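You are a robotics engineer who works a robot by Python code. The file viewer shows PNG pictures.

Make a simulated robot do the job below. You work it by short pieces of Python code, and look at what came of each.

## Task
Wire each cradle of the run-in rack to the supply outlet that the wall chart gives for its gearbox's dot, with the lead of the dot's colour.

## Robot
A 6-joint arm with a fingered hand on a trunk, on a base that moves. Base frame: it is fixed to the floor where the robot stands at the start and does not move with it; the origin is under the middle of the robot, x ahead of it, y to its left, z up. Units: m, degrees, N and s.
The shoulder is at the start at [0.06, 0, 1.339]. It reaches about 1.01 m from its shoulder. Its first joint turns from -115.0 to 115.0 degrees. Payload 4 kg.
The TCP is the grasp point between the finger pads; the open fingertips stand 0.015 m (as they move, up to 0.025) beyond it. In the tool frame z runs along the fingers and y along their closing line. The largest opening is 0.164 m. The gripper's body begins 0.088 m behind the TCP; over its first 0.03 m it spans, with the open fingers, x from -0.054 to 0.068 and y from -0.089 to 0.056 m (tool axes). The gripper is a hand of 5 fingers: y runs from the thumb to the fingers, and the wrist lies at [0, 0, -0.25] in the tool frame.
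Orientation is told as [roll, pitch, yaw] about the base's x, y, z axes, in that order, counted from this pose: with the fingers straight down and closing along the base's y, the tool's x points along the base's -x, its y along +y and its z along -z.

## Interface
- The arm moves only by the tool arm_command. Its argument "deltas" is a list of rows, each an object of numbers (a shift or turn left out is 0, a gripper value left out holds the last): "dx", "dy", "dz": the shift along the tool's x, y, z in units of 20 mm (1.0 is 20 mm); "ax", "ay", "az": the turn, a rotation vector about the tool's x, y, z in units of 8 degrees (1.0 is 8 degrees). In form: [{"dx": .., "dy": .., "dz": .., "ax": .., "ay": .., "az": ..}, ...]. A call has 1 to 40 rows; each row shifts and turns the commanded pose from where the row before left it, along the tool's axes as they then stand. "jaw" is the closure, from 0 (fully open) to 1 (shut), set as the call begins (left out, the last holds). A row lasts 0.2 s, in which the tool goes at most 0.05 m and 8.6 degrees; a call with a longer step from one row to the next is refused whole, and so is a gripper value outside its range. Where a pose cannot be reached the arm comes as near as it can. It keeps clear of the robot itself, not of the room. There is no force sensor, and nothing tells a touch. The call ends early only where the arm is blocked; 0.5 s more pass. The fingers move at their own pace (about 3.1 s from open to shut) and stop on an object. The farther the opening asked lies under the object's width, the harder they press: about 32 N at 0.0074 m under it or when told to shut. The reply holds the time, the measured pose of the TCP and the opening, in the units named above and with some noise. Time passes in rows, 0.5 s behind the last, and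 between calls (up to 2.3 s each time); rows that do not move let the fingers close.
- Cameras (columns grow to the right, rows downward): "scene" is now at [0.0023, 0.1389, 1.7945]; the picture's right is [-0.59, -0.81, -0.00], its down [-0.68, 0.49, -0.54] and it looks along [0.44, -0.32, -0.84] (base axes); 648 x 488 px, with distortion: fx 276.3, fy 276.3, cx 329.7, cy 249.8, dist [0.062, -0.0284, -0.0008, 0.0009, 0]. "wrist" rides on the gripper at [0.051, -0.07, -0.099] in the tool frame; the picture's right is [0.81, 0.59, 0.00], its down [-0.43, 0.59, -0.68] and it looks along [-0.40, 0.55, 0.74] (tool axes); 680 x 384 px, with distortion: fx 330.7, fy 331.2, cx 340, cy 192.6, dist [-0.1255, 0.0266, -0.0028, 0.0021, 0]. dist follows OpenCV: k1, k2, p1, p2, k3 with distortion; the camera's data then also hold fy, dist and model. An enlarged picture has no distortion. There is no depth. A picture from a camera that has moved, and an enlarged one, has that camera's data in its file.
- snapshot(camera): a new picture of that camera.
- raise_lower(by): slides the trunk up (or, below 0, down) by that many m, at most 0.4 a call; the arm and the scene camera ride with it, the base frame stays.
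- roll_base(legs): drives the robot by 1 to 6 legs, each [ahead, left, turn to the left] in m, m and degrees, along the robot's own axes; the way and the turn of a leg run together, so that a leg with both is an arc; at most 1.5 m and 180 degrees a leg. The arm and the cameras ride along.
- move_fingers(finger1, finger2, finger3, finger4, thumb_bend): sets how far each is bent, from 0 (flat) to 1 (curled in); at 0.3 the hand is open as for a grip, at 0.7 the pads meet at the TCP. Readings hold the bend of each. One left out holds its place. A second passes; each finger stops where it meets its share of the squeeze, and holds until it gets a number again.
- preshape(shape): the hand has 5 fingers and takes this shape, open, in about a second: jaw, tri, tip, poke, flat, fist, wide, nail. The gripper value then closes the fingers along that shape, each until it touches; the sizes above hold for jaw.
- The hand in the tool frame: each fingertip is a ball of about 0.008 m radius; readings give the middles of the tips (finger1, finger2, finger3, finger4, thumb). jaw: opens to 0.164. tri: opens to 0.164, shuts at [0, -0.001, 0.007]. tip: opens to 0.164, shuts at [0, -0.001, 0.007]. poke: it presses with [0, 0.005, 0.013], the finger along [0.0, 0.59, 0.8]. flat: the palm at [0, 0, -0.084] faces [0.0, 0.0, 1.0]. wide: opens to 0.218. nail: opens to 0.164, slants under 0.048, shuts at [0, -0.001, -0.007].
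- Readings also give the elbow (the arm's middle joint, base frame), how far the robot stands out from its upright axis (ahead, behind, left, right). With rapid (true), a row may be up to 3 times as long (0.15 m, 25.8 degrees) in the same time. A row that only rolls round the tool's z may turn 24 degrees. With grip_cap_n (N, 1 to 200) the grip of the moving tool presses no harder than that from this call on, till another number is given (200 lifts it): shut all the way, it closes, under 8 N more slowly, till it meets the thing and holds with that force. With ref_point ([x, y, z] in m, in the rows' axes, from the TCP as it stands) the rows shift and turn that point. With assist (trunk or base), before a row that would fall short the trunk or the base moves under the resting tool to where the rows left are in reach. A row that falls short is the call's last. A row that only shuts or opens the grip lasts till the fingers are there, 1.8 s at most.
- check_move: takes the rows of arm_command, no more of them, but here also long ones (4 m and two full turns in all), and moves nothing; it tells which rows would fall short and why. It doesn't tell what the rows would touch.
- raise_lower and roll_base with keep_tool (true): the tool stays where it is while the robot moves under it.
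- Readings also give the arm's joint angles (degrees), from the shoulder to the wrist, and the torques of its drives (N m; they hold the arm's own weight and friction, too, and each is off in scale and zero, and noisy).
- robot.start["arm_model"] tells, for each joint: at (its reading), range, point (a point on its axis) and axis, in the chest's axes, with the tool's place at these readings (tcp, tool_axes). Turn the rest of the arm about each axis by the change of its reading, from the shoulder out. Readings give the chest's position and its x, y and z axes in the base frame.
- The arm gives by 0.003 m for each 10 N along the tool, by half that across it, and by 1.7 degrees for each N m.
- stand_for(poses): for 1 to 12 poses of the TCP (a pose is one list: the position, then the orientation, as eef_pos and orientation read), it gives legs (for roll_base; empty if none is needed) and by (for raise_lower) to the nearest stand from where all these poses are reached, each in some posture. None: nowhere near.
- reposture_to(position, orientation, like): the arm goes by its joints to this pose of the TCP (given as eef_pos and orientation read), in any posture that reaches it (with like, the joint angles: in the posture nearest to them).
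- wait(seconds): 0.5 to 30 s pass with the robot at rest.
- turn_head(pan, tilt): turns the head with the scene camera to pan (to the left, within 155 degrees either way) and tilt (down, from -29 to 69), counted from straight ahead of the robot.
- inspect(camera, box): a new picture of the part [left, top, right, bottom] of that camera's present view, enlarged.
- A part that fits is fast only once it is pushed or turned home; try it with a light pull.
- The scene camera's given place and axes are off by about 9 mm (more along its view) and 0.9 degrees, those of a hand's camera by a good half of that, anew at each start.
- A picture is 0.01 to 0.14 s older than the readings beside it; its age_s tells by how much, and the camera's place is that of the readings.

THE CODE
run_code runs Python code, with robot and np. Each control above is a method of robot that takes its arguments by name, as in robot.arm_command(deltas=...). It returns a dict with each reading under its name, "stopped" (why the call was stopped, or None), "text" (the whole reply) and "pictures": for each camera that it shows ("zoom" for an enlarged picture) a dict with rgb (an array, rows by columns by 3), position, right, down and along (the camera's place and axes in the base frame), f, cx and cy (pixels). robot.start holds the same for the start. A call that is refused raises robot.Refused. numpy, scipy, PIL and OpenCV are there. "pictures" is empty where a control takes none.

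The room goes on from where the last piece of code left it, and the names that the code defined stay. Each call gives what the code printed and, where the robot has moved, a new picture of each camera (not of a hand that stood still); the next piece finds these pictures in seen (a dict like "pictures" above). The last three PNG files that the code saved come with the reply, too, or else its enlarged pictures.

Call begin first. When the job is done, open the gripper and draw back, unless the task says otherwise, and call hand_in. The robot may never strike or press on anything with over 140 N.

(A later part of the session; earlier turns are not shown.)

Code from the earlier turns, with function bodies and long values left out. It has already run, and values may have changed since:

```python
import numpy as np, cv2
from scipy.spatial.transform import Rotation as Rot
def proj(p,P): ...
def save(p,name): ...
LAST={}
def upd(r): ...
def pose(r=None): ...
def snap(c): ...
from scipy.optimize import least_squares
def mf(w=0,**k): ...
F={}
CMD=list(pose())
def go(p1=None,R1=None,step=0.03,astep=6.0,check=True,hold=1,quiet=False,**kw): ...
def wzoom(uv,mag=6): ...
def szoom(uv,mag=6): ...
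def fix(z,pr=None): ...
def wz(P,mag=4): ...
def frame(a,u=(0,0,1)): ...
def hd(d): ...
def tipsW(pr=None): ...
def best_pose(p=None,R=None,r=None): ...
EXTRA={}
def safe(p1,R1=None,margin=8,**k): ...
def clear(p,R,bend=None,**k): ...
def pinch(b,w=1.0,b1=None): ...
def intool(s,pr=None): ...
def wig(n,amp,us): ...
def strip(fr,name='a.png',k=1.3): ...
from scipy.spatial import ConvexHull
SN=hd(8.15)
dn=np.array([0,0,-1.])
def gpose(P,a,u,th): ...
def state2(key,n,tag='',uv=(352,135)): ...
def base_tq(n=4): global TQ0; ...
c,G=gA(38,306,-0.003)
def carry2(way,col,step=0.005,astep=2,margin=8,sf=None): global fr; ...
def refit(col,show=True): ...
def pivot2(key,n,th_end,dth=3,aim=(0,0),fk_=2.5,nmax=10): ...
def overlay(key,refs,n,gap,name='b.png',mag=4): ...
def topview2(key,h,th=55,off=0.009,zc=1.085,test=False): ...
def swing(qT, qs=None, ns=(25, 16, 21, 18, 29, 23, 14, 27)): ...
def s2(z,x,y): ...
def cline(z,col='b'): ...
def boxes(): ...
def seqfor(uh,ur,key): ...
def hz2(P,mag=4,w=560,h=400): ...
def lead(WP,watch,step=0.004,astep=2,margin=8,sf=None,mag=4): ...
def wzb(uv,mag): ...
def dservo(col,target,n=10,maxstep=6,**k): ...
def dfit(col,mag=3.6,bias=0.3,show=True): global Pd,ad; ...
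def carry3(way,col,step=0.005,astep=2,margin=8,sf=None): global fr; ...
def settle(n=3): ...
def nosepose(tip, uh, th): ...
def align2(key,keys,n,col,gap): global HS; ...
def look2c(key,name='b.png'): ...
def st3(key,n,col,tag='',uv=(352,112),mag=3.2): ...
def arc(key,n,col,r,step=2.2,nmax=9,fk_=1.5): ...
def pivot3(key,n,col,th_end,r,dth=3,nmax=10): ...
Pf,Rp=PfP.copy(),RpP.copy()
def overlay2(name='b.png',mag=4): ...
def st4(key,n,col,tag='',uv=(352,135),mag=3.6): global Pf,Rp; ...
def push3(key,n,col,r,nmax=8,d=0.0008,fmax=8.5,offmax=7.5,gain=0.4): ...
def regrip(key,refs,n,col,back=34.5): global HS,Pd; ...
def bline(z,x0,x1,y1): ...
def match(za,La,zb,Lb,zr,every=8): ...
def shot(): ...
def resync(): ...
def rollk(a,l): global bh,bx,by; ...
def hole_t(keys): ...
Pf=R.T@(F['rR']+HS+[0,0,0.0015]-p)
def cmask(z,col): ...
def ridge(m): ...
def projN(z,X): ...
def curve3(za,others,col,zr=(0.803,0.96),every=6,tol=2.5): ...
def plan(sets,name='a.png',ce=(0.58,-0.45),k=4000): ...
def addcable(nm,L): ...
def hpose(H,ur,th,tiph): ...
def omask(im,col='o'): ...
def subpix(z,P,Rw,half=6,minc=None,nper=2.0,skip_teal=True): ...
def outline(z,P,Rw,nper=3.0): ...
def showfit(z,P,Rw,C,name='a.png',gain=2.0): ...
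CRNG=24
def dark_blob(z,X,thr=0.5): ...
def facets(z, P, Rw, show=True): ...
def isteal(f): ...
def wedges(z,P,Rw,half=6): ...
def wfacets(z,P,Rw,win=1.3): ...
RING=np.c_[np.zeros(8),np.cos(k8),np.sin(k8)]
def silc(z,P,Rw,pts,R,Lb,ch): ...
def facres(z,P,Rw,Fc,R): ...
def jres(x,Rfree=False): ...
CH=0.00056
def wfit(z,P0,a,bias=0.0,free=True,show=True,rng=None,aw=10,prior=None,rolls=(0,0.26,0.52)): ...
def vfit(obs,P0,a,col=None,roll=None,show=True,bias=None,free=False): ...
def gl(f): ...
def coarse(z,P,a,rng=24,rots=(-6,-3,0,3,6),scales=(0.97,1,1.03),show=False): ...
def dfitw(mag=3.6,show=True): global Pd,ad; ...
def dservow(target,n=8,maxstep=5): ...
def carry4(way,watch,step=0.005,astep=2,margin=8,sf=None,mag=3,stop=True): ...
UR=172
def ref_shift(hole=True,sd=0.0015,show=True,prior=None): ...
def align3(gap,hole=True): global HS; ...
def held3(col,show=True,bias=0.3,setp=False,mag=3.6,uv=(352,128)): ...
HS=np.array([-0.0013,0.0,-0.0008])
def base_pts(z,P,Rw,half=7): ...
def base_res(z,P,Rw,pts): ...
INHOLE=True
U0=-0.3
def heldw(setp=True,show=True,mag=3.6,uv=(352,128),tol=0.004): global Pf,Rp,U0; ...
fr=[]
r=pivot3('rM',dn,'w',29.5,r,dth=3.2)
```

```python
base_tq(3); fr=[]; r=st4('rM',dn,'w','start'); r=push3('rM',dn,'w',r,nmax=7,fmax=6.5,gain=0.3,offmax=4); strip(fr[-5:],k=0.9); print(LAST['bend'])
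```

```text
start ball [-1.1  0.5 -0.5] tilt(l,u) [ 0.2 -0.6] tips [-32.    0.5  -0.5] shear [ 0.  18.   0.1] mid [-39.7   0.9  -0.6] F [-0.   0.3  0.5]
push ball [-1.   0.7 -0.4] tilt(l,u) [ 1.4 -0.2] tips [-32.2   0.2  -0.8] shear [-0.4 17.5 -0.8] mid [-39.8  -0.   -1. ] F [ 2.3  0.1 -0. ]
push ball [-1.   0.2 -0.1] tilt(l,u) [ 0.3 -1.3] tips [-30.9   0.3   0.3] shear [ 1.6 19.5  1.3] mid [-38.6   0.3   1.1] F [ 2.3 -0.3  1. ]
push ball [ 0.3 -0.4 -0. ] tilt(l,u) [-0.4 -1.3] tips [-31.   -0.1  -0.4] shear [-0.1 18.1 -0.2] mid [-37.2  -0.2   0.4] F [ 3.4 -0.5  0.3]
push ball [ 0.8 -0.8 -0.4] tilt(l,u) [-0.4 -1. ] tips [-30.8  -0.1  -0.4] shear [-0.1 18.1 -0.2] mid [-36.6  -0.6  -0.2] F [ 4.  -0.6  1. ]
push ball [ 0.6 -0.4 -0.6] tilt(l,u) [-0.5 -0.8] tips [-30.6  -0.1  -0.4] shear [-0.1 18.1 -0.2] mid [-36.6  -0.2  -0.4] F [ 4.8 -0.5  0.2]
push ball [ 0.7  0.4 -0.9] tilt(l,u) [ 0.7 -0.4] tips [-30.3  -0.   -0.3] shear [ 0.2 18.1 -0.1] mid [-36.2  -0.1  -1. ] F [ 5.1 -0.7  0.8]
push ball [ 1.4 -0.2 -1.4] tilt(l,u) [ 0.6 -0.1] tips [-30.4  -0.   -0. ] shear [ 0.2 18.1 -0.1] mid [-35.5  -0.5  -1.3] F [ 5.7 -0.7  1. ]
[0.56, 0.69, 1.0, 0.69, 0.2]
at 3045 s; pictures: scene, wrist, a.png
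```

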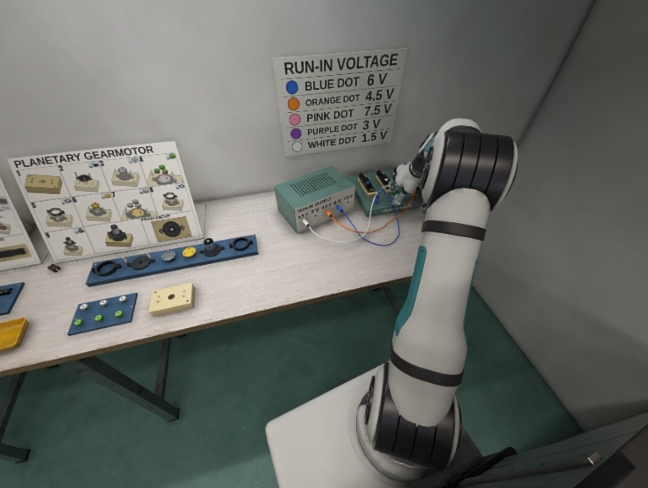

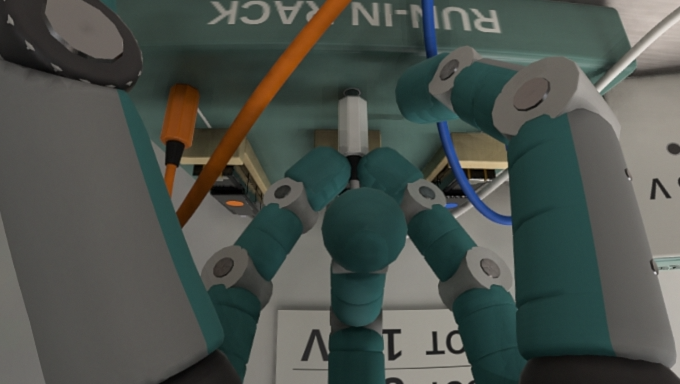

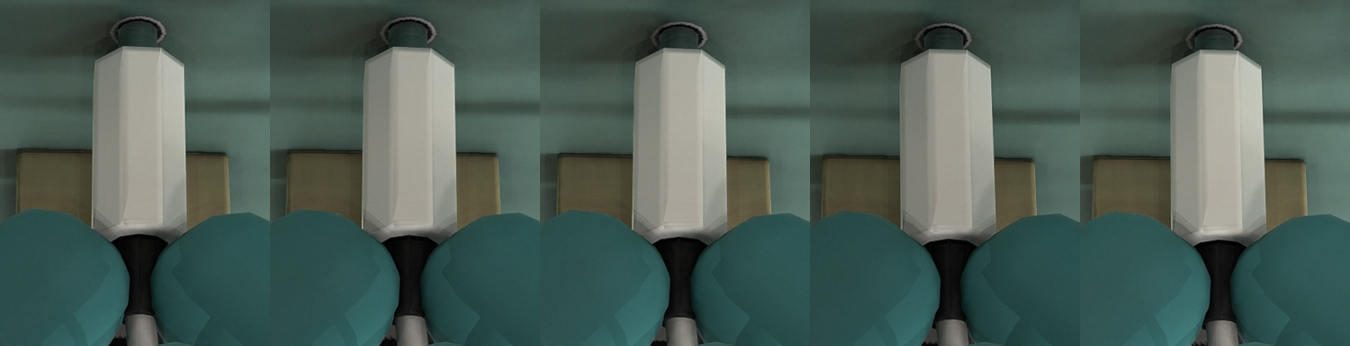

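```python
fr=[]
for i in range(3):
    if r['f'][0]<7.5: r=push3('rM',dn,'w',r,nmax=3,fmax=7.5,gain=0.25,offmax=4)
    if abs(r['v'][:,2].mean())>3.5: print('off axis'); break
    B=r['B']; wig(dn,0.0013,[B[:,2],B[:,1]]); r=st4('rM',dn,'w','wig')
    if r['ball'][0]>6.3: break
strip(fr[-5:],k=0.9); print(LAST['bend'],(tipsW()[:,2]-0.8396).round(4))
```

```text
push ball [ 1.2 -0.  -0.7] tilt(l,u) [ 0.2 -0.1] tips [-29.9  -0.1  -0.3] shear [ 0.1 18.1 -0.2] mid [-35.3  -0.2  -1. ] F [ 6.  -0.8  1.7]
push ball [ 1.5  0.2 -0.4] tilt(l,u) [0.2 0.6] tips [-30.   -0.1  -0.3] shear [-0.3 17.6 -1.3] mid [-35.1  -0.   -1.1] F [ 7.  -0.9  0.9]
push ball [ 1.9 -0.2 -0.8] tilt(l,u) [ 0.2 -0.3] tips [-29.6  -0.   -0.3] shear [-0.3 17.6 -1.3] mid [-34.2  -0.3  -0.8] F [ 7.5 -0.7  0.7]
wig ball [ 2.4  0.1 -0.2] tilt(l,u) [0.1 0.1] tips [-30.    0.6   0.4] shear [-0.7 18.7 -0.6] mid [-34.2   0.6   0.2] F [ 5.6 -0.3  1.2]
push ball [2.  0.2 1. ] tilt(l,u) [-0.1  0.2] tips [-29.8   0.6   0.4] shear [-0.8 18.7 -0.6] mid [-34.4   0.9   1.3] F [ 6.8 -0.5  0.6]
push ball [2.  0.2 0.8] tilt(l,u) [-0.5  0.7] tips [-29.6   0.6   0.8] shear [-1.  18.7 -0.7] mid [-34.1   1.1   1.2] F [ 8.7 -0.2  1.1]
force limit
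wig ball [ 2.4  1.  -0.4] tilt(l,u) [0.1 0.4] tips [-29.3   0.5   0.7] shear [-0.8 18.7 -0.6] mid [-33.5   1.5   0. ] F [ 6.7 -0.3  1.1]
push ball [ 2.6  0.7 -0.5] tilt(l,u) [ 0.  -0.2] tips [-29.2   0.6   0.8] shear [-0.8 18.7 -0.6] mid [-33.2   1.3   0.4] F [ 9.1 -0.5  1. ]
force limit
wig ball [ 3.1  0.2 -0.3] tilt(l,u) [ 0.1 -0. ] tips [-29.2   0.6   0.4] shear [-0.8 18.7 -0.6] mid [-32.7   0.7   0.2] F [ 7.  -0.6  1.2]
[0.56, 0.69, 1.0, 0.69, 0.2] [ 0.0171  0.032   0.0669  0.0328 -0.0032]
at 3068 s; pictures: scene, wrist, a.png
```

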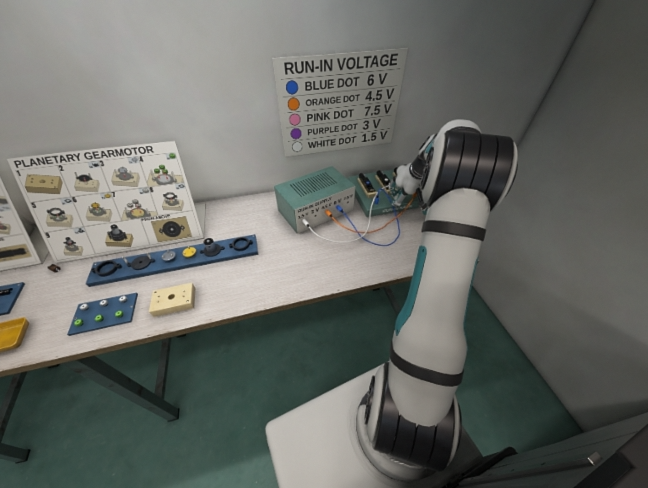

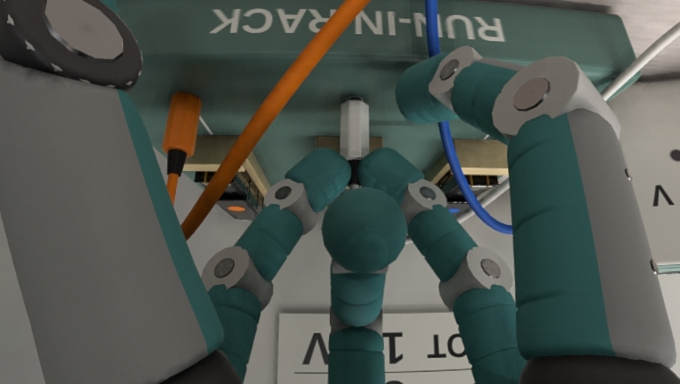

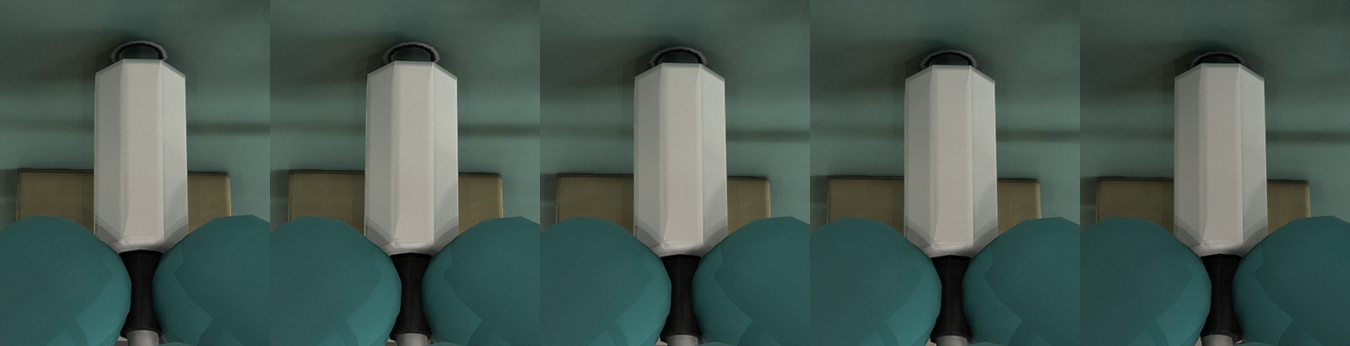

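```python
fr=[]
for i in range(4):
    if r['f'][0]<8.3: r=push3('rM',dn,'w',r,nmax=3,fmax=8.3,gain=0.2,offmax=4)
    if abs(r['v'][:,2].mean())>3.5: print('off axis'); break
    B=r['B']; wig(dn,0.0016,[B[:,2],B[:,1]]); r=st4('rM',dn,'w','wig')
    if r['ball'][0]>6.3 or r['f'][0]>9: break
strip(fr[-5:],k=0.9); print(LAST['bend'],(tipsW()[:,2]-0.8396).round(4),clear(*pose()))
```

```text
push ball [ 4.1 -0.1 -0.6] tilt(l,u) [-1.2  0.7] tips [-29.2   0.6   0.8] shear [-1.2 18.7 -0.7] mid [-31.7   1.2  -0.3] F [ 8.5 -0.2  0.8]
force limit
wig ball [ 3.8  0.3 -0.4] tilt(l,u) [-0.6  0.4] tips [-29.3   0.6   0.8] shear [-1.  18.7 -0.7] mid [-32.    1.2   0.1] F [ 6.3 -0.6  1.1]
push ball [ 4.7  0.7 -1.5] tilt(l,u) [-0.6  0.4] tips [-29.3   0.6   0.8] shear [-1.  18.7 -0.7] mid [-31.2   1.7  -1. ] F [ 6.9 -0.1  0.3]
push ball [ 4.7  0.6 -1.5] tilt(l,u) [-1.   0.8] tips [-29.1   0.5   0.9] shear [-1.2 18.7 -0.7] mid [-31.    1.8  -1. ] F [ 8.1 -0.2  0.8]
push ball [ 5.2 -0.3 -0.8] tilt(l,u) [-1.5  1.3] tips [-29.    0.5   1. ] shear [-1.3 18.7 -0.7] mid [-30.5   1.2  -0.7] F [8.7 0.  0.8]
force limit
wig ball [6.9 1.1 0.7] tilt(l,u) [0.6 0.8] tips [-29.2   0.5   0.5] shear [-0.6 18.8 -1.1] mid [-28.9   1.2   0.7] F [ 6.4 -1.   0.2]
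[0.56, 0.69, 1.0, 0.69, 0.2] [ 0.0136  0.0284  0.0634  0.0292 -0.0066] [(4.7, 'rack', 'f1.3.00'), (5.8, 'bc5', 'f1.3.00'), (6.0, 'bc6', 'f1.3.00'), (7.6, 'oc2', 'f4.1.00')]
at 3084 s; pictures: scene, wrist, a.png
```

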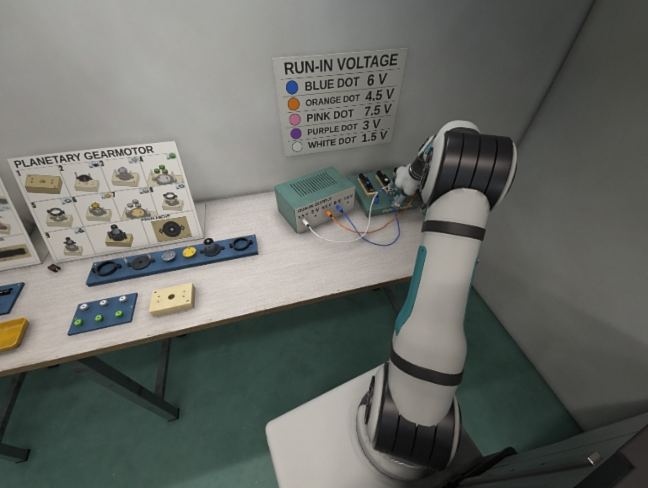

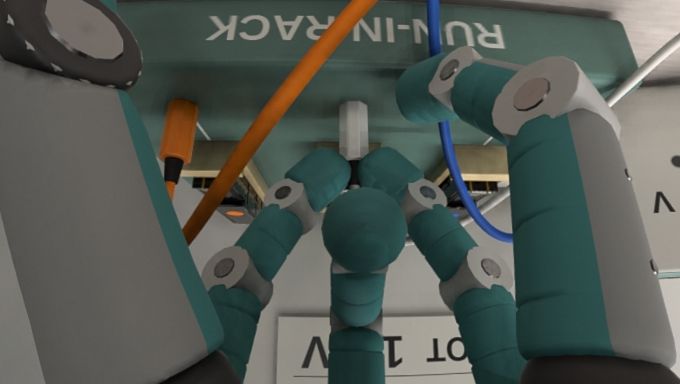

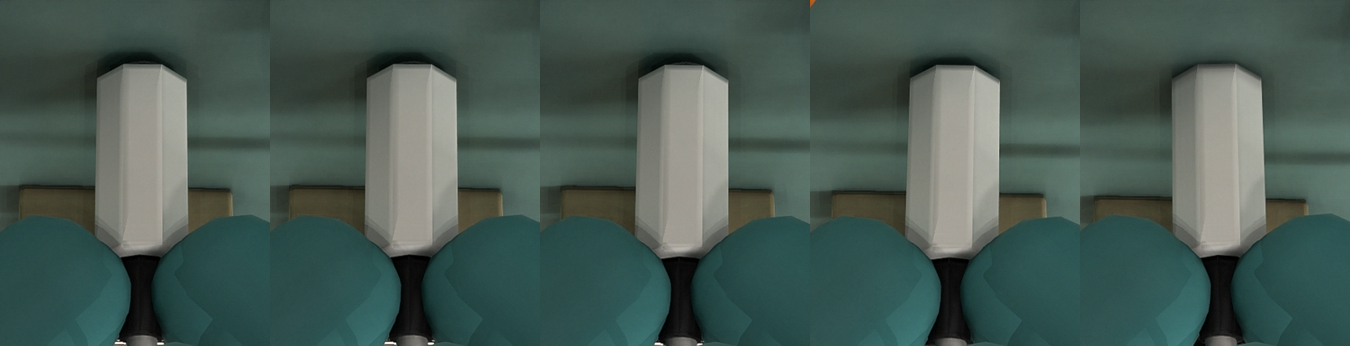

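```python
fr=[]
r=push3('rM',dn,'w',r,nmax=4,fmax=8.8,gain=0.1,offmax=4)
B=r['B']; wig(dn,0.0014,[B[:,2],B[:,1]]); r=st4('rM',dn,'w','wig')
strip(fr[-5:],k=0.9); print(LAST['bend'],clear(*pose(),n=2))
z=wz(F['rM']+HS+[0,0,0.006],6); save(cv2.resize(np.clip(z['rgb']*1.6,0,255).astype(np.uint8),None,fx=2,fy=2,interpolation=cv2.INTER_CUBIC),'b.png')
```

```text
push ball [ 7.6 -0.1  0.6] tilt(l,u) [-0.2  0.7] tips [-29.    0.6   0.5] shear [-0.8 18.8 -1.2] mid [-28.1   0.6   0.7] F [ 8.3 -0.3  0.2]
push ball [ 7.1 -0.1 -0.6] tilt(l,u) [-0.4 -0.2] tips [-28.9   0.6   0.7] shear [-0.9 18.8 -1.2] mid [-28.4   0.8   0.2] F [8.2 0.4 0.6]
push ball [ 6.1 -0.3 -0.4] tilt(l,u) [-0.5 -0.4] tips [-29.2   0.6  -0.5] shear [ 0.2 19.7  1.2] mid [-29.7   0.6  -0.7] F [ 9.3 -0.1 -0.1]
force limit
wig ball [ 6.1  0.1 -0.7] tilt(l,u) [ 0.1 -1.7] tips [-28.5  -0.3   0.7] shear [ 0.4 19.2  0.5] mid [-28.9  -0.2   1.1] F [10.2 -0.7 -1.1]
[0.56, 0.69, 1.0, 0.69, 0.2] [(4.2, 'rack', 'f1.3.00'), (5.9, 'bc5', 'f1.3.00')]
at 3093 s; pictures: scene, wrist, a.png, b.png
```

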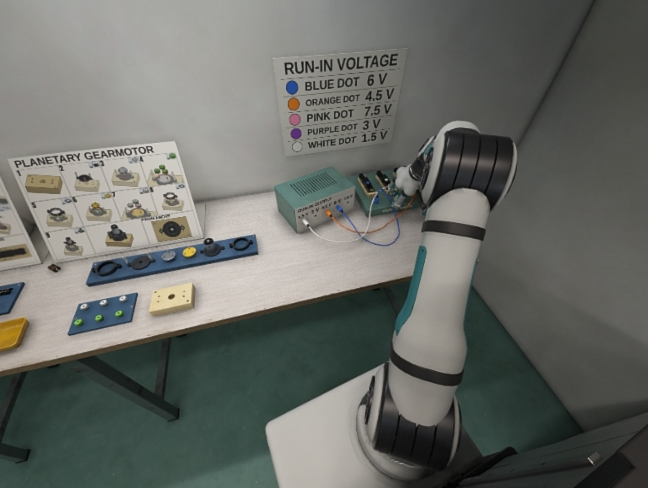

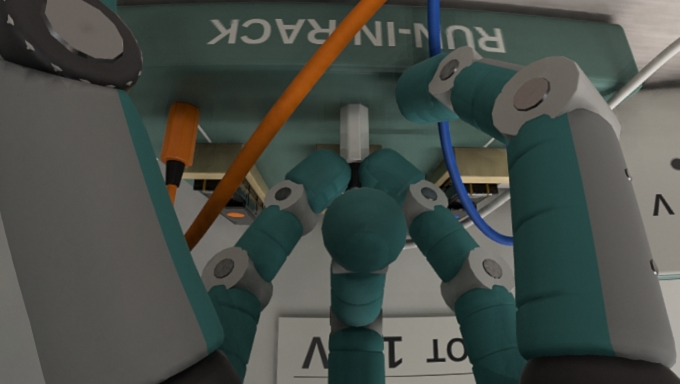

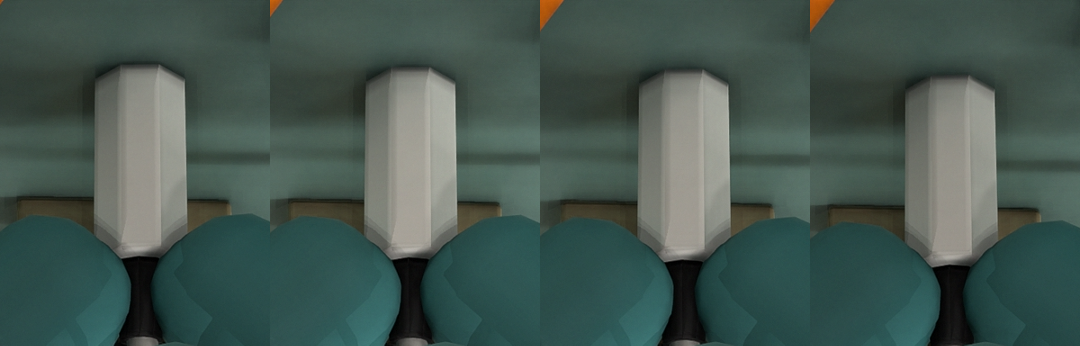

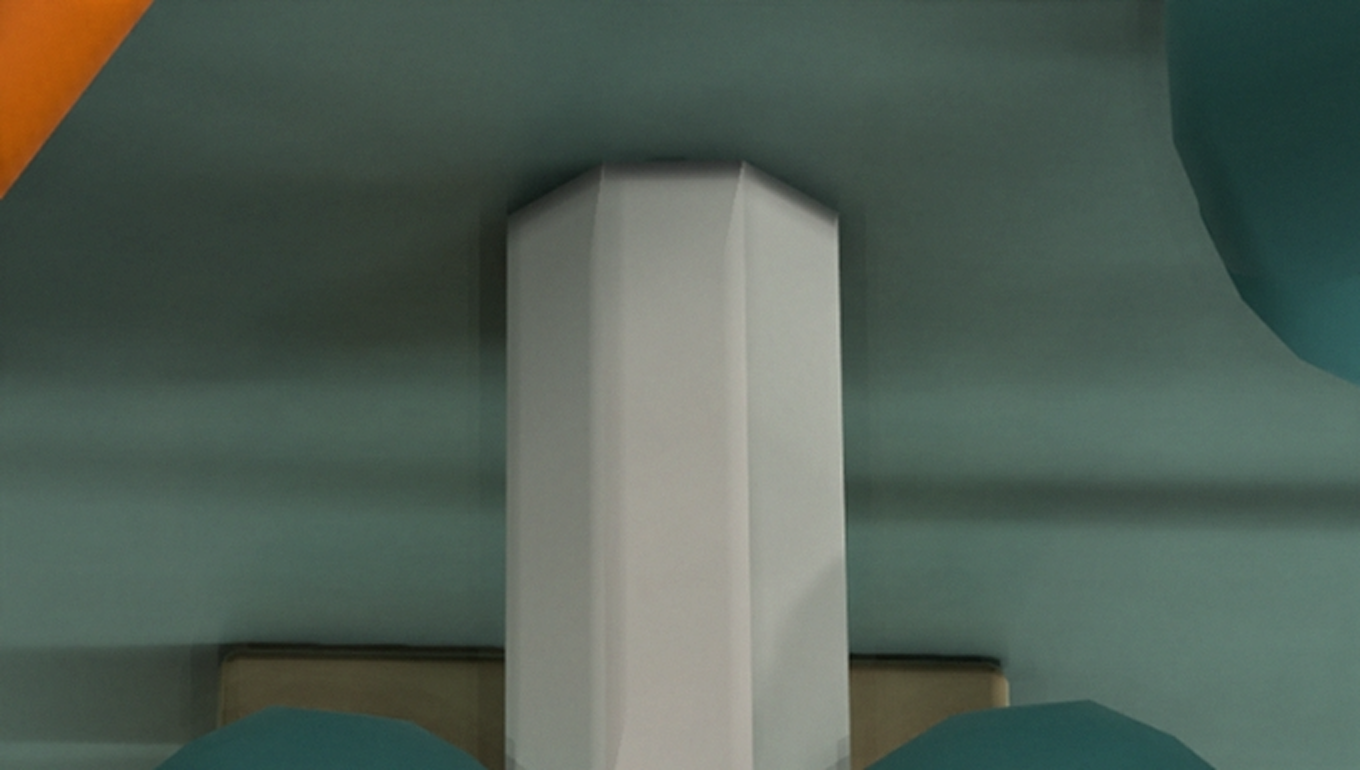

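```python
fr=[]
for i in range(9):
    go(CMD[0]-dn*0.0015,step=0.001,hold=2,quiet=True,check=False); m,f_,B,sh=state2('rM',dn,'up')
    if f_[0]<-4.5 or m[0]<-34.5: break
strip([np.clip(f*1.4,0,255).astype(np.uint8) for f in fr[-6:]],k=0.8)
```

```text
up mid [-30.    0.1   0.9] shear [ 0.4 19.2  0.4] F [ 9.2 -0.  -0.9] [0.69, 0.69]
up mid [-30.1   0.3   0.8] shear [ 0.4 19.2  0.4] F [ 5.5  0.3 -0.4] [0.69, 0.69]
up mid [-29.8   1.2   1.5] shear [-0.6 18.2 -1. ] F [ 2.  -0.2  0.3] [0.69, 0.69]
up mid [-29.8   1.5   1.4] shear [-0.6 18.2 -1. ] F [ 2.1 -0.3 -0.1] [0.69, 0.69]
up mid [-30.2   0.9   2.2] shear [ 0.7 18.  -0.4] F [-1.3 -0.5  0.7] [0.69, 0.69]
up mid [-31.8   0.    2. ] shear [ 1.4 17.8 -1.2] F [-2.6 -0.2 -0.5] [0.7, 0.69]
up mid [-32.6   0.    1.5] shear [ 0.7 18.  -0.9] F [-2.   0.2 -1.1] [0.7, 0.69]
up mid [-34.1  -0.4   3.4] shear [ 2.5 16.3 -0.8] F [-1.3 -0.2 -0.7] [0.71, 0.7]
up mid [-36.1   0.1   4. ] shear [ 2.5 15.  -0.6] F [-1.7  0.1 -0.6] [0.71, 0.7]
at 3106 s; pictures: scene, wrist, a.png
```

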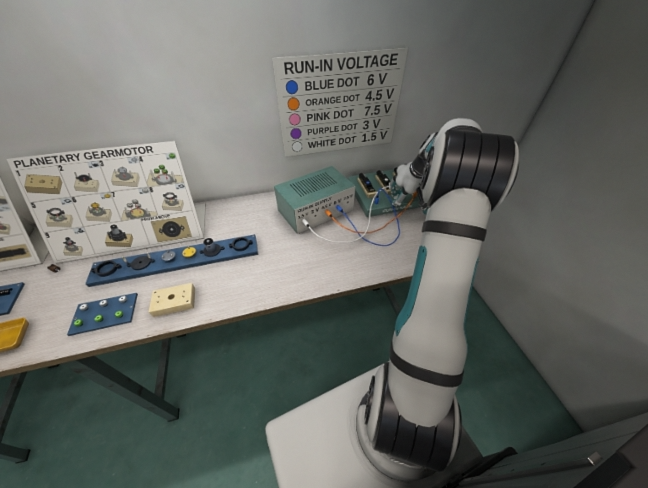

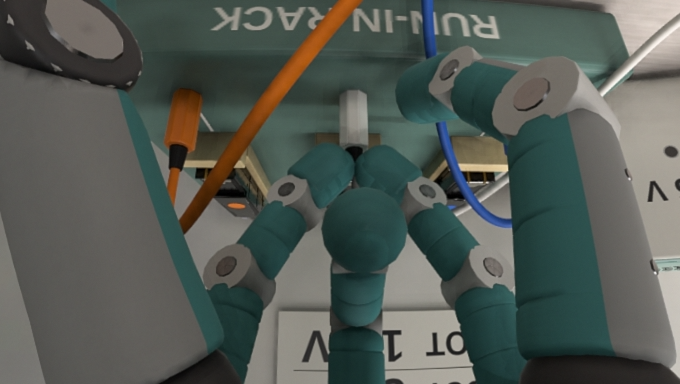

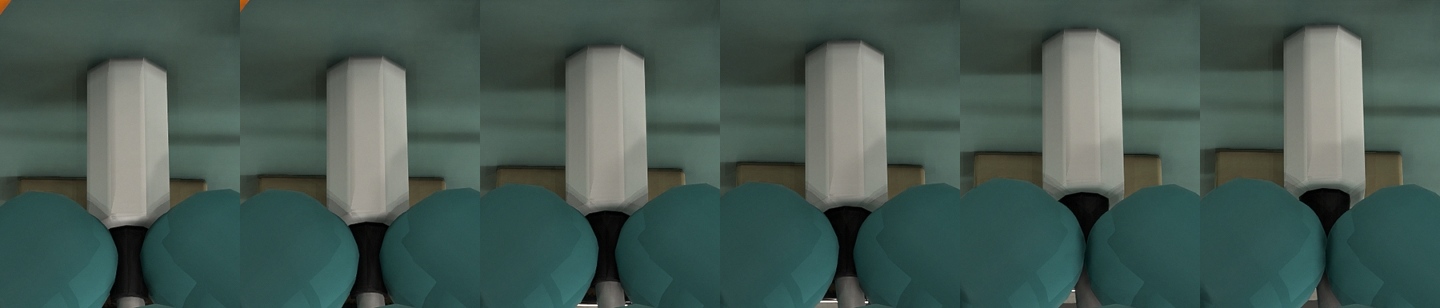

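```python
pinch(0.66,0); fa=[];fb=[]
for d in ([0.010,0.004],[0.018,0.010],[0.020,0.014]):
    go(CMD[0]+[0,0,d[0]]+hd(UR)*d[1],step=0.003,hold=2,quiet=True,check=False); print(clear(*CMD,n=2))
    fa.append(cv2.resize(np.clip(snap('wrist')['rgb'][:,100:638]*1.3,0,255).astype(np.uint8),(560,400))); fb.append(hz2([0.62,-0.43,0.88],6))
save(np.vstack([np.hstack(fa),np.hstack(fb)]),'a.png')
```

```text
[(14.2, 'oc2', 'f4.1.50'), (14.2, 'oc3', 'f4.1.50')]
[(19.9, 'oc3', 'f4.2.00'), (20.1, 'oc2', 'f4.2.00')]
[(28.2, 'oc3', 'f4.2.75'), (29.6, 'oc4', 'f4.3.00')]
at 3113 s; pictures: scene, wrist, a.png
```

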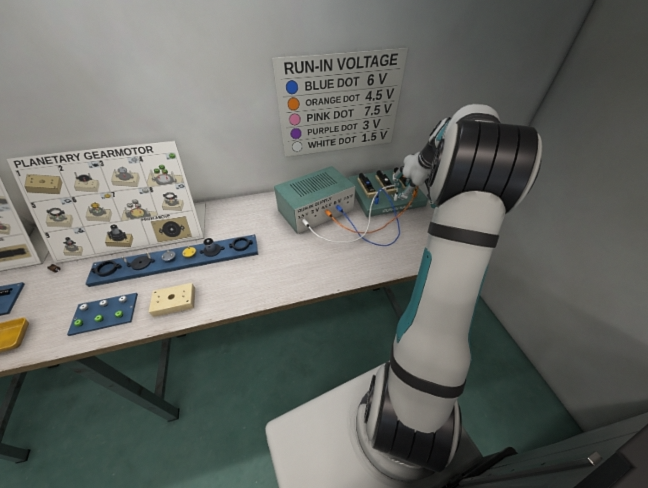

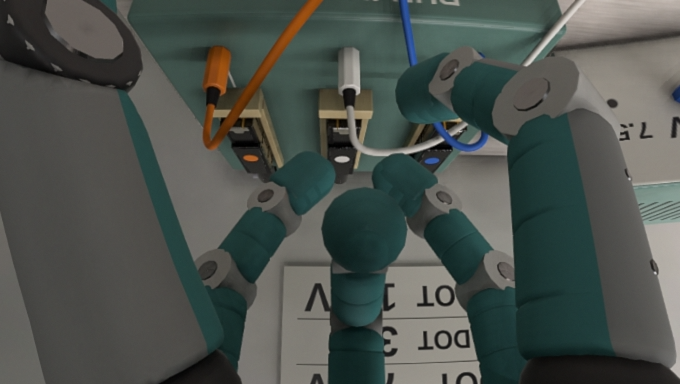

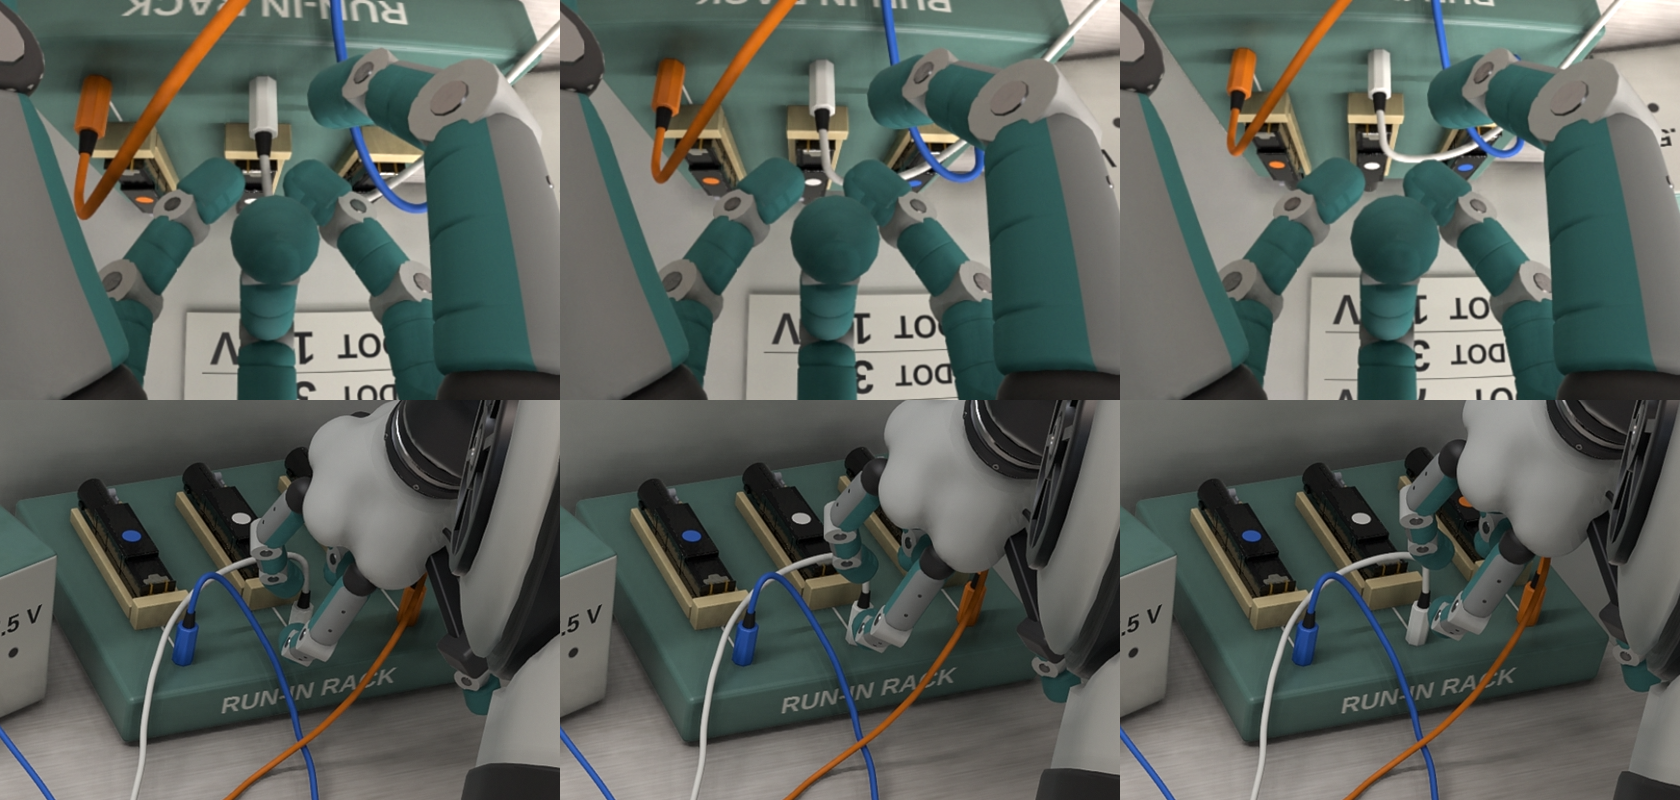

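```python
EXTRA['w_r']=(F['rM']+[0,0,0.003],F['rM']+[0,0,0.04],0.007)
safe(CMD[0]+[0,0,0.04]+hd(UR)*0.02,step=0.006,hold=1,quiet=True); mf(0.5,f1=0.12); pinch(0.5,0.5)
safe(*gpose([0.53,-0.45,0.955],dn,hd(170),30),step=0.008,astep=3,hold=2,quiet=True); settle(2)
ims=[]
for k_ in ('rL','rM','rR'):
    z=wz(F[k_]+[0,0,0.01],6); u=proj(z,F[k_]+[0,0,0.01]).astype(int); y0=int(np.clip(u[1]-130,0,384-260)); x0=int(np.clip(u[0]-110,0,680-220))
    ims.append(cv2.resize(np.clip(z['rgb'][y0:y0+260,x0:x0+220]*1.5,0,255).astype(np.uint8)[::-1,::-1],None,fx=2.4,fy=2.4,interpolation=cv2.INTER_CUBIC))
save(np.hstack(ims),'a.png')
for k_,h in (('s6',150),('s45',150),('s15',150),('s6',188),('s15',188)): topview2(k_,h,test=True)
```

```text
{'f1': 0.12} -> [0.38, 0.66, 1.0, 0.66, 0.2] [[0.0702, -0.0226, 0.0089], [0.0085, 0.0133, 0.0071], [0.0136, -0.0172, -0.0467], [-0.0147, -0.0066, 0.0073], [0.0007, -0.1161, -0.0076]] 0.1024
150 ([19, 41, 0, 63, 7, 81, -25], 31.7) (17.2, 'wall', 'wrist') would fall short: row 9, 10, 11, 12, 13, 14, 15, 16, 17 (row
150 ([17, 39, 0, 66, 9, 81, -22], 29.8) (19.9, 'supply', 'f2.3.00') would fall short: row 10, 11, 12, 13, 14, 15, 16, 17 (row 10
150 ([10, 36, 0, 72, 13, 81, -16], 26.5) (19.9, 'supply', 'f2.3.00') would fall short: row 11, 12, 13, 14, 15, 16, 17, 18 (row 11
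188 ([12, 40, 0, 64, -13, 81, -56], 29.5) (18.2, 'wall', 'wrist') would fall short: row 10, 11, 12, 13, 14, 15, 16, 17 (row 10
188 ([2, 35, 0, 72, -7, 81, -47], 28.0) (19.9, 'supply', 'f4.3.00') would fall short: row 11, 12, 13, 14, 15, 16, 17, 18 (row 11
at 3121 s; pictures: scene, wrist, a.png
```

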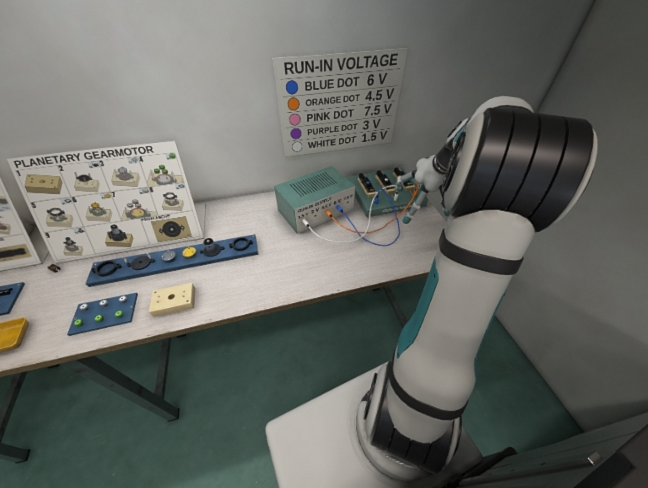

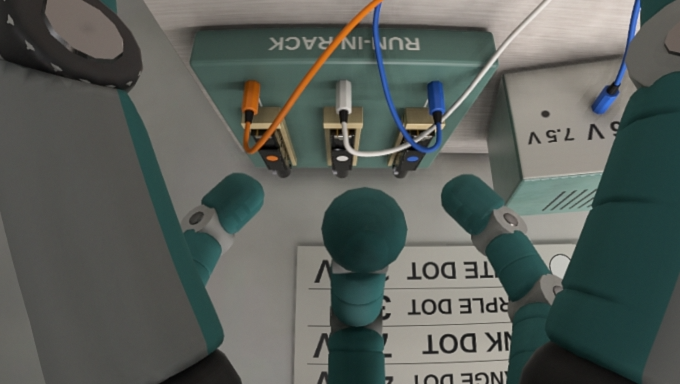

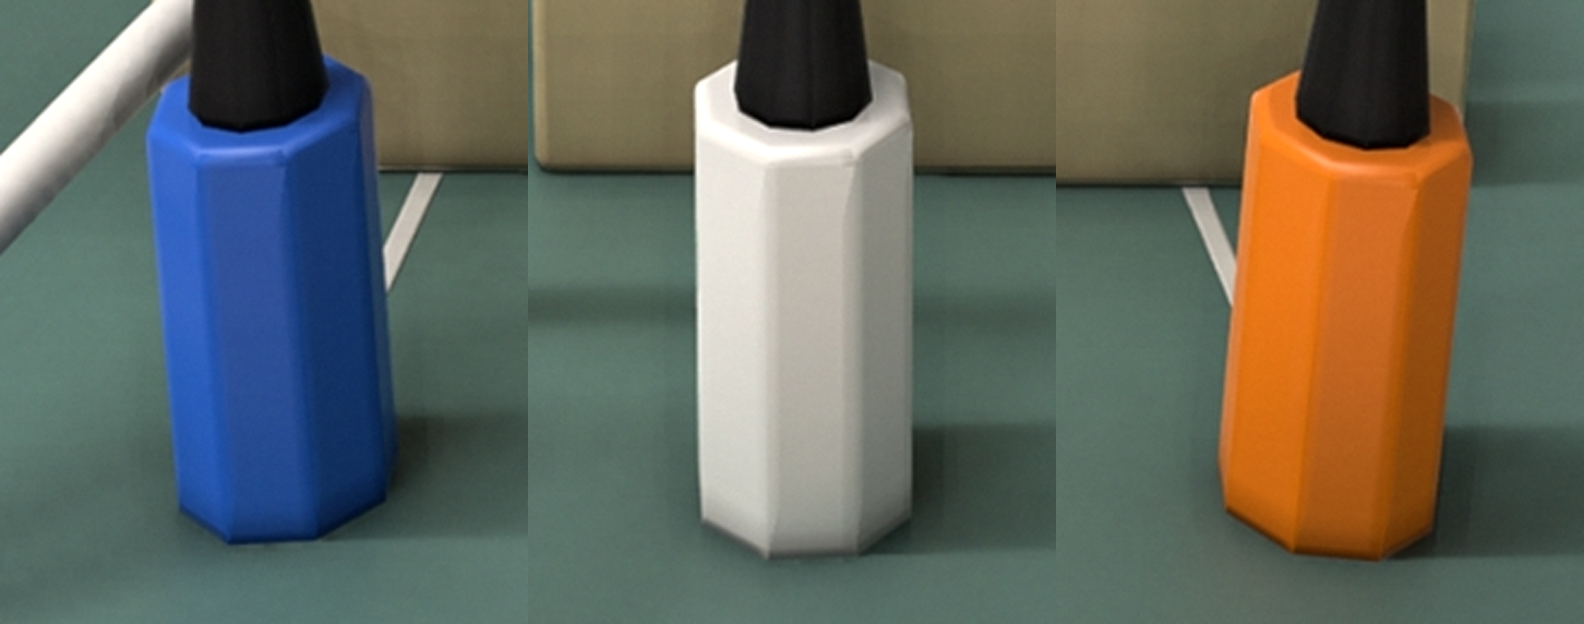

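```python
safe(*gpose([0.53,-0.40,1.02],dn,hd(170),22),step=0.012,astep=3,hold=1,quiet=True)
r_=upd(robot.raise_lower(by=0.15,keep_tool=True)); resync()
print(list(F.keys()))
safe(*gpose([0.56,-0.30,1.0],hd(180),[0,0,1],98),step=0.012,astep=3,hold=1,quiet=True)
safe(*gpose([0.645,-0.19,0.985],hd(186),[0,0,1],94),step=0.012,astep=3,hold=2,quiet=True); settle(2); print(clear(*CMD),LAST['joint angles'])
ims=[]
for k_ in ('s15','s45','s6'):
    X=F[k_]-SN*0.009; z=wz(X,6); u=proj(z,X).astype(int); y0=int(np.clip(u[1]-130,0,384-260)); x0=int(np.clip(u[0]-110,0,680-220))
    ims.append(cv2.resize(np.clip(z['rgb'][y0:y0+260,x0:x0+220]*1.4,0,255).astype(np.uint8)[::-1,::-1],None,fx=2.4,fy=2.4,interpolation=cv2.INTER_CUBIC))
save(np.hstack(ims),'a.png')
```

```text
['rL', 'rM', 'rR', 's75', 's6', 'dB', 'dW', 's45', 's3', 's15', 'dO']
[(62.6, 'supply', 'f2.3.00'), (118.1, 'b_s', 'f4.3.00'), (118.9, 'w_s', 'f2.3.00'), (119.1, 'o_s', 'f4.3.00')] [12.9, 35.5, 0.0, 83.9, 1.3, 57.0, -55.4]
at 3136 s; pictures: scene, wrist, a.png
```

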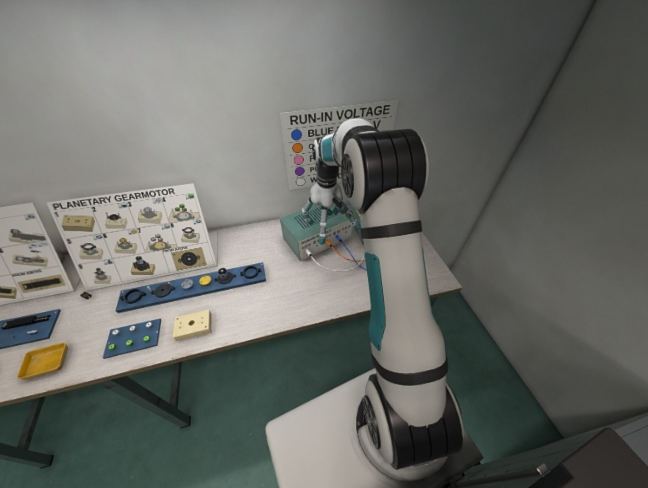

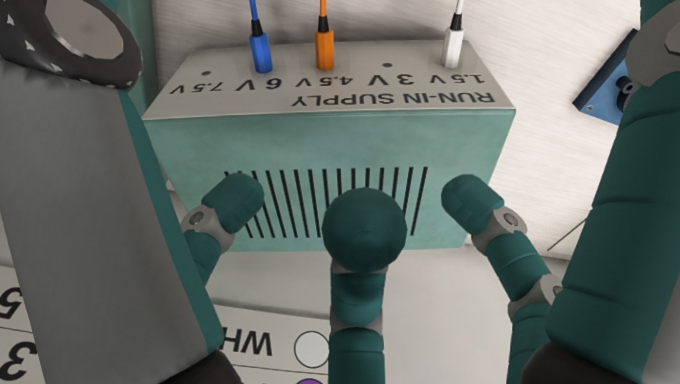

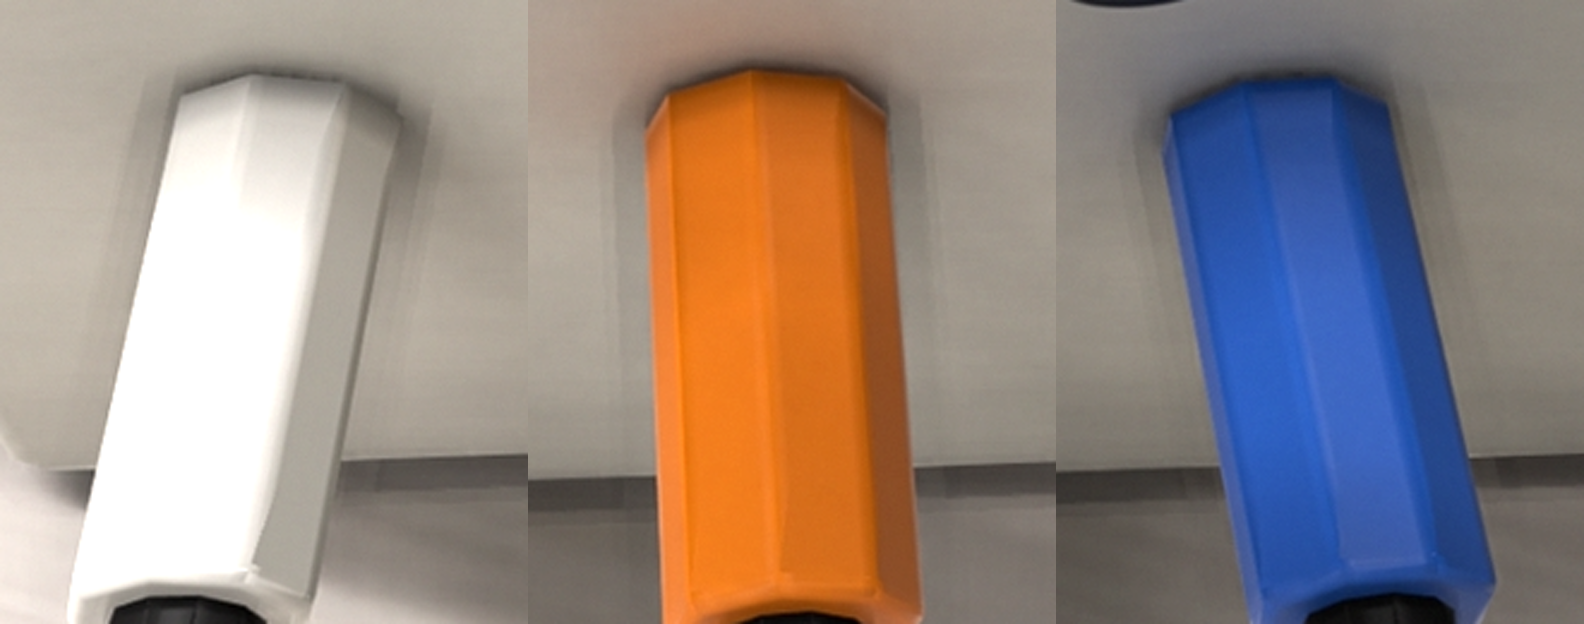

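```python
HS=np.zeros(3)
t,pr,nn=hole_t(['s3','s75']); HS=t; t,pr,nn=hole_t(['s3','s75']); HS=t; print(nn,(t*1000).round(1))
ims=[]
for k_ in ('s15','s45','s6'):
    H=F[k_]+t; w_=fix(snap('wrist'),pr); z=fix(wzoom(proj(w_,H-SN*0.012),6),pr); B=frame(SN,[0,0,1])
    def mk(x): return H-SN*x[0]/1000+B[:,1]*x[1]/1000,B@Rot.from_rotvec([0,0,x[2]]).as_matrix()@Rot.from_rotvec([x[3],0,0]).as_matrix()
    x=np.array([0,0,0,0.2])
    for half in (12,8,5):
        C=subpix(z,*mk(x),half=half,minc=10)
        x=min((least_squares(lambda x:silc(z,*mk(x),C,0.0065,0.026,CH),np.r_[x[:3],r0],x_scale=[1,1,.05,.1],loss='soft_l1',max_nfev=30) for r0 in (0,.2,.4,.6)),key=lambda s:s.cost).x
    print(k_,'gap',x[0].round(2),'lat',x[1].round(2),'yaw',np.degrees(x[2]).round(1),len(C),np.median(np.abs(silc(z,*mk(x),C,0.0065,0.026,CH))).round(2))
    im=cv2.resize(np.clip(z['rgb']*1.3,0,255).astype(np.uint8),None,fx=2,fy=2,interpolation=cv2.INTER_CUBIC); P_,R_=mk(np.r_[0,x[1:]])
    u=projN(z,np.vstack([RING*0.0065,RING*0.0065-[0.0255,0,0]])@R_.T+P_); u=u[ConvexHull(u).vertices]*2+0.5; cv2.polylines(im,[np.round(u*8).astype(np.int32)],True,(0,255,0),1,cv2.LINE_AA,3)
    x0=int(np.clip(u[:,0].mean()-220,0,1360-440)); ims.append(im[:,x0:x0+440][::-1,::-1])
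save(np.hstack(ims),'a.png')
```

```text
2 [0.6 0.6 0.6]
s15 gap -0.34 lat -0.14 yaw 0.4 200 0.57
s45 gap -0.12 lat 0.02 yaw -1.0 245 0.18
s6 gap -0.33 lat -0.05 yaw -0.5 238 0.1
at 3136 s; pictures: a.png
```

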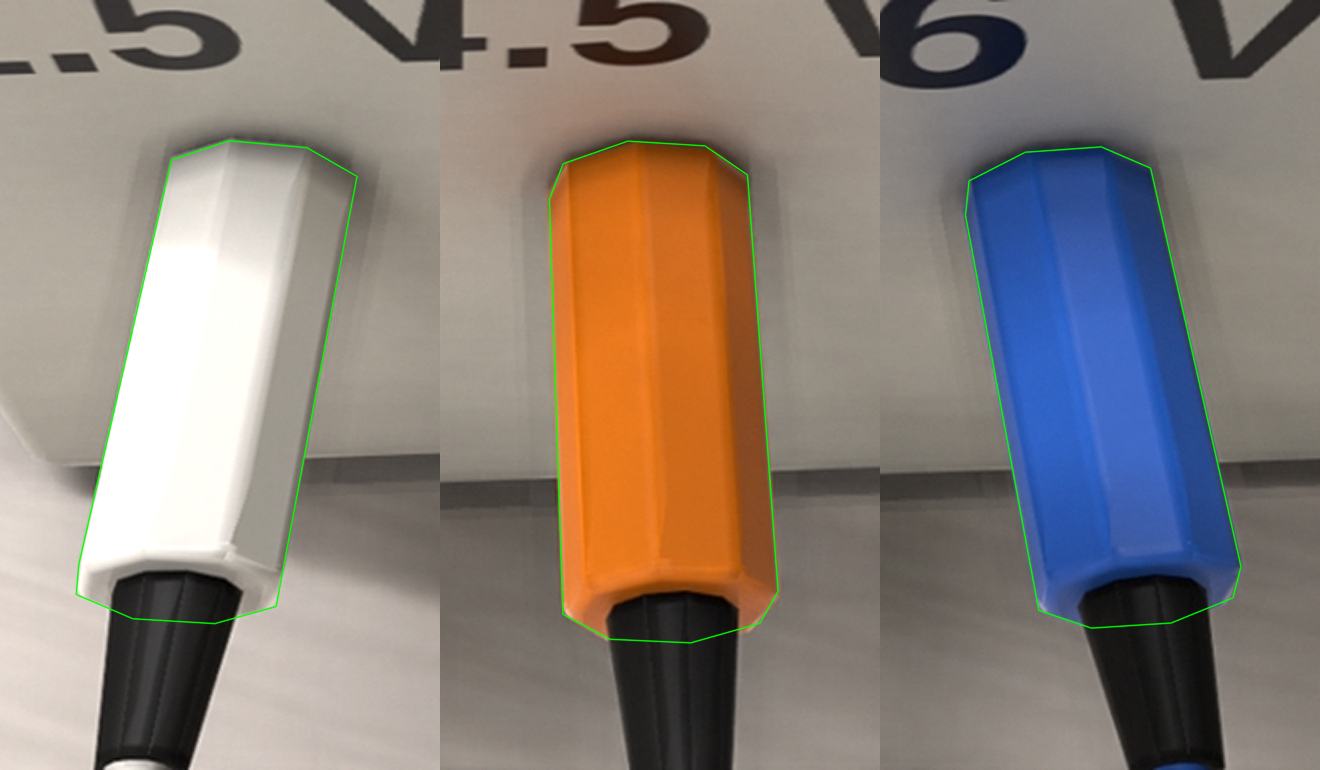

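```python
safe(*gpose([0.52,-0.25,1.04],hd(180),[0,0,1],94),step=0.015,astep=3,hold=1,quiet=True)
safe(*gpose([0.28,-0.47,1.04],hd(165),[0,0,1],93),step=0.02,astep=3,hold=2,quiet=True)
mf(0.5,f1=0.3,f2=0.3,f4=0.3); upd(robot.preshape(shape='jaw')); upd(robot.arm_command(deltas=[{}]*3,jaw=0.0)); upd(robot.wait(seconds=10))
print(LAST['opening'],LAST['bend'],LAST['eef_pos'])
S=snap('scene'); s_=szoom(proj(S,np.array([0.64,-0.32,0.90])),3.0); save(cv2.resize(np.clip(s_['rgb']*1.15,0,255).astype(np.uint8),None,fx=2,fy=2,interpolation=cv2.INTER_CUBIC),'a.png')
s_=szoom((150,270),2.2); save(s_['rgb'],'b.png'); save(robot.start['pictures']['scene']['rgb'],'c.png')
```

```text
{'f1': 0.3, 'f2': 0.3, 'f4': 0.3} -> [0.3, 0.38, 1.0, 0.38, 0.2] [[0.0863, -0.028, 0.007], [0.0429, 0.0594, 0.0085], [0.0136, -0.0172, -0.0467], [-0.0695, -0.0218, 0.0078], [0.0, -0.1153, -0.0081]] 0.1089
0.1635 [0.3, 0.3, 0.3, 0.3, 0.3] [0.2762, -0.4702, 1.0482]
at 3157 s; pictures: scene, wrist, a.png, b.png, c.png
```

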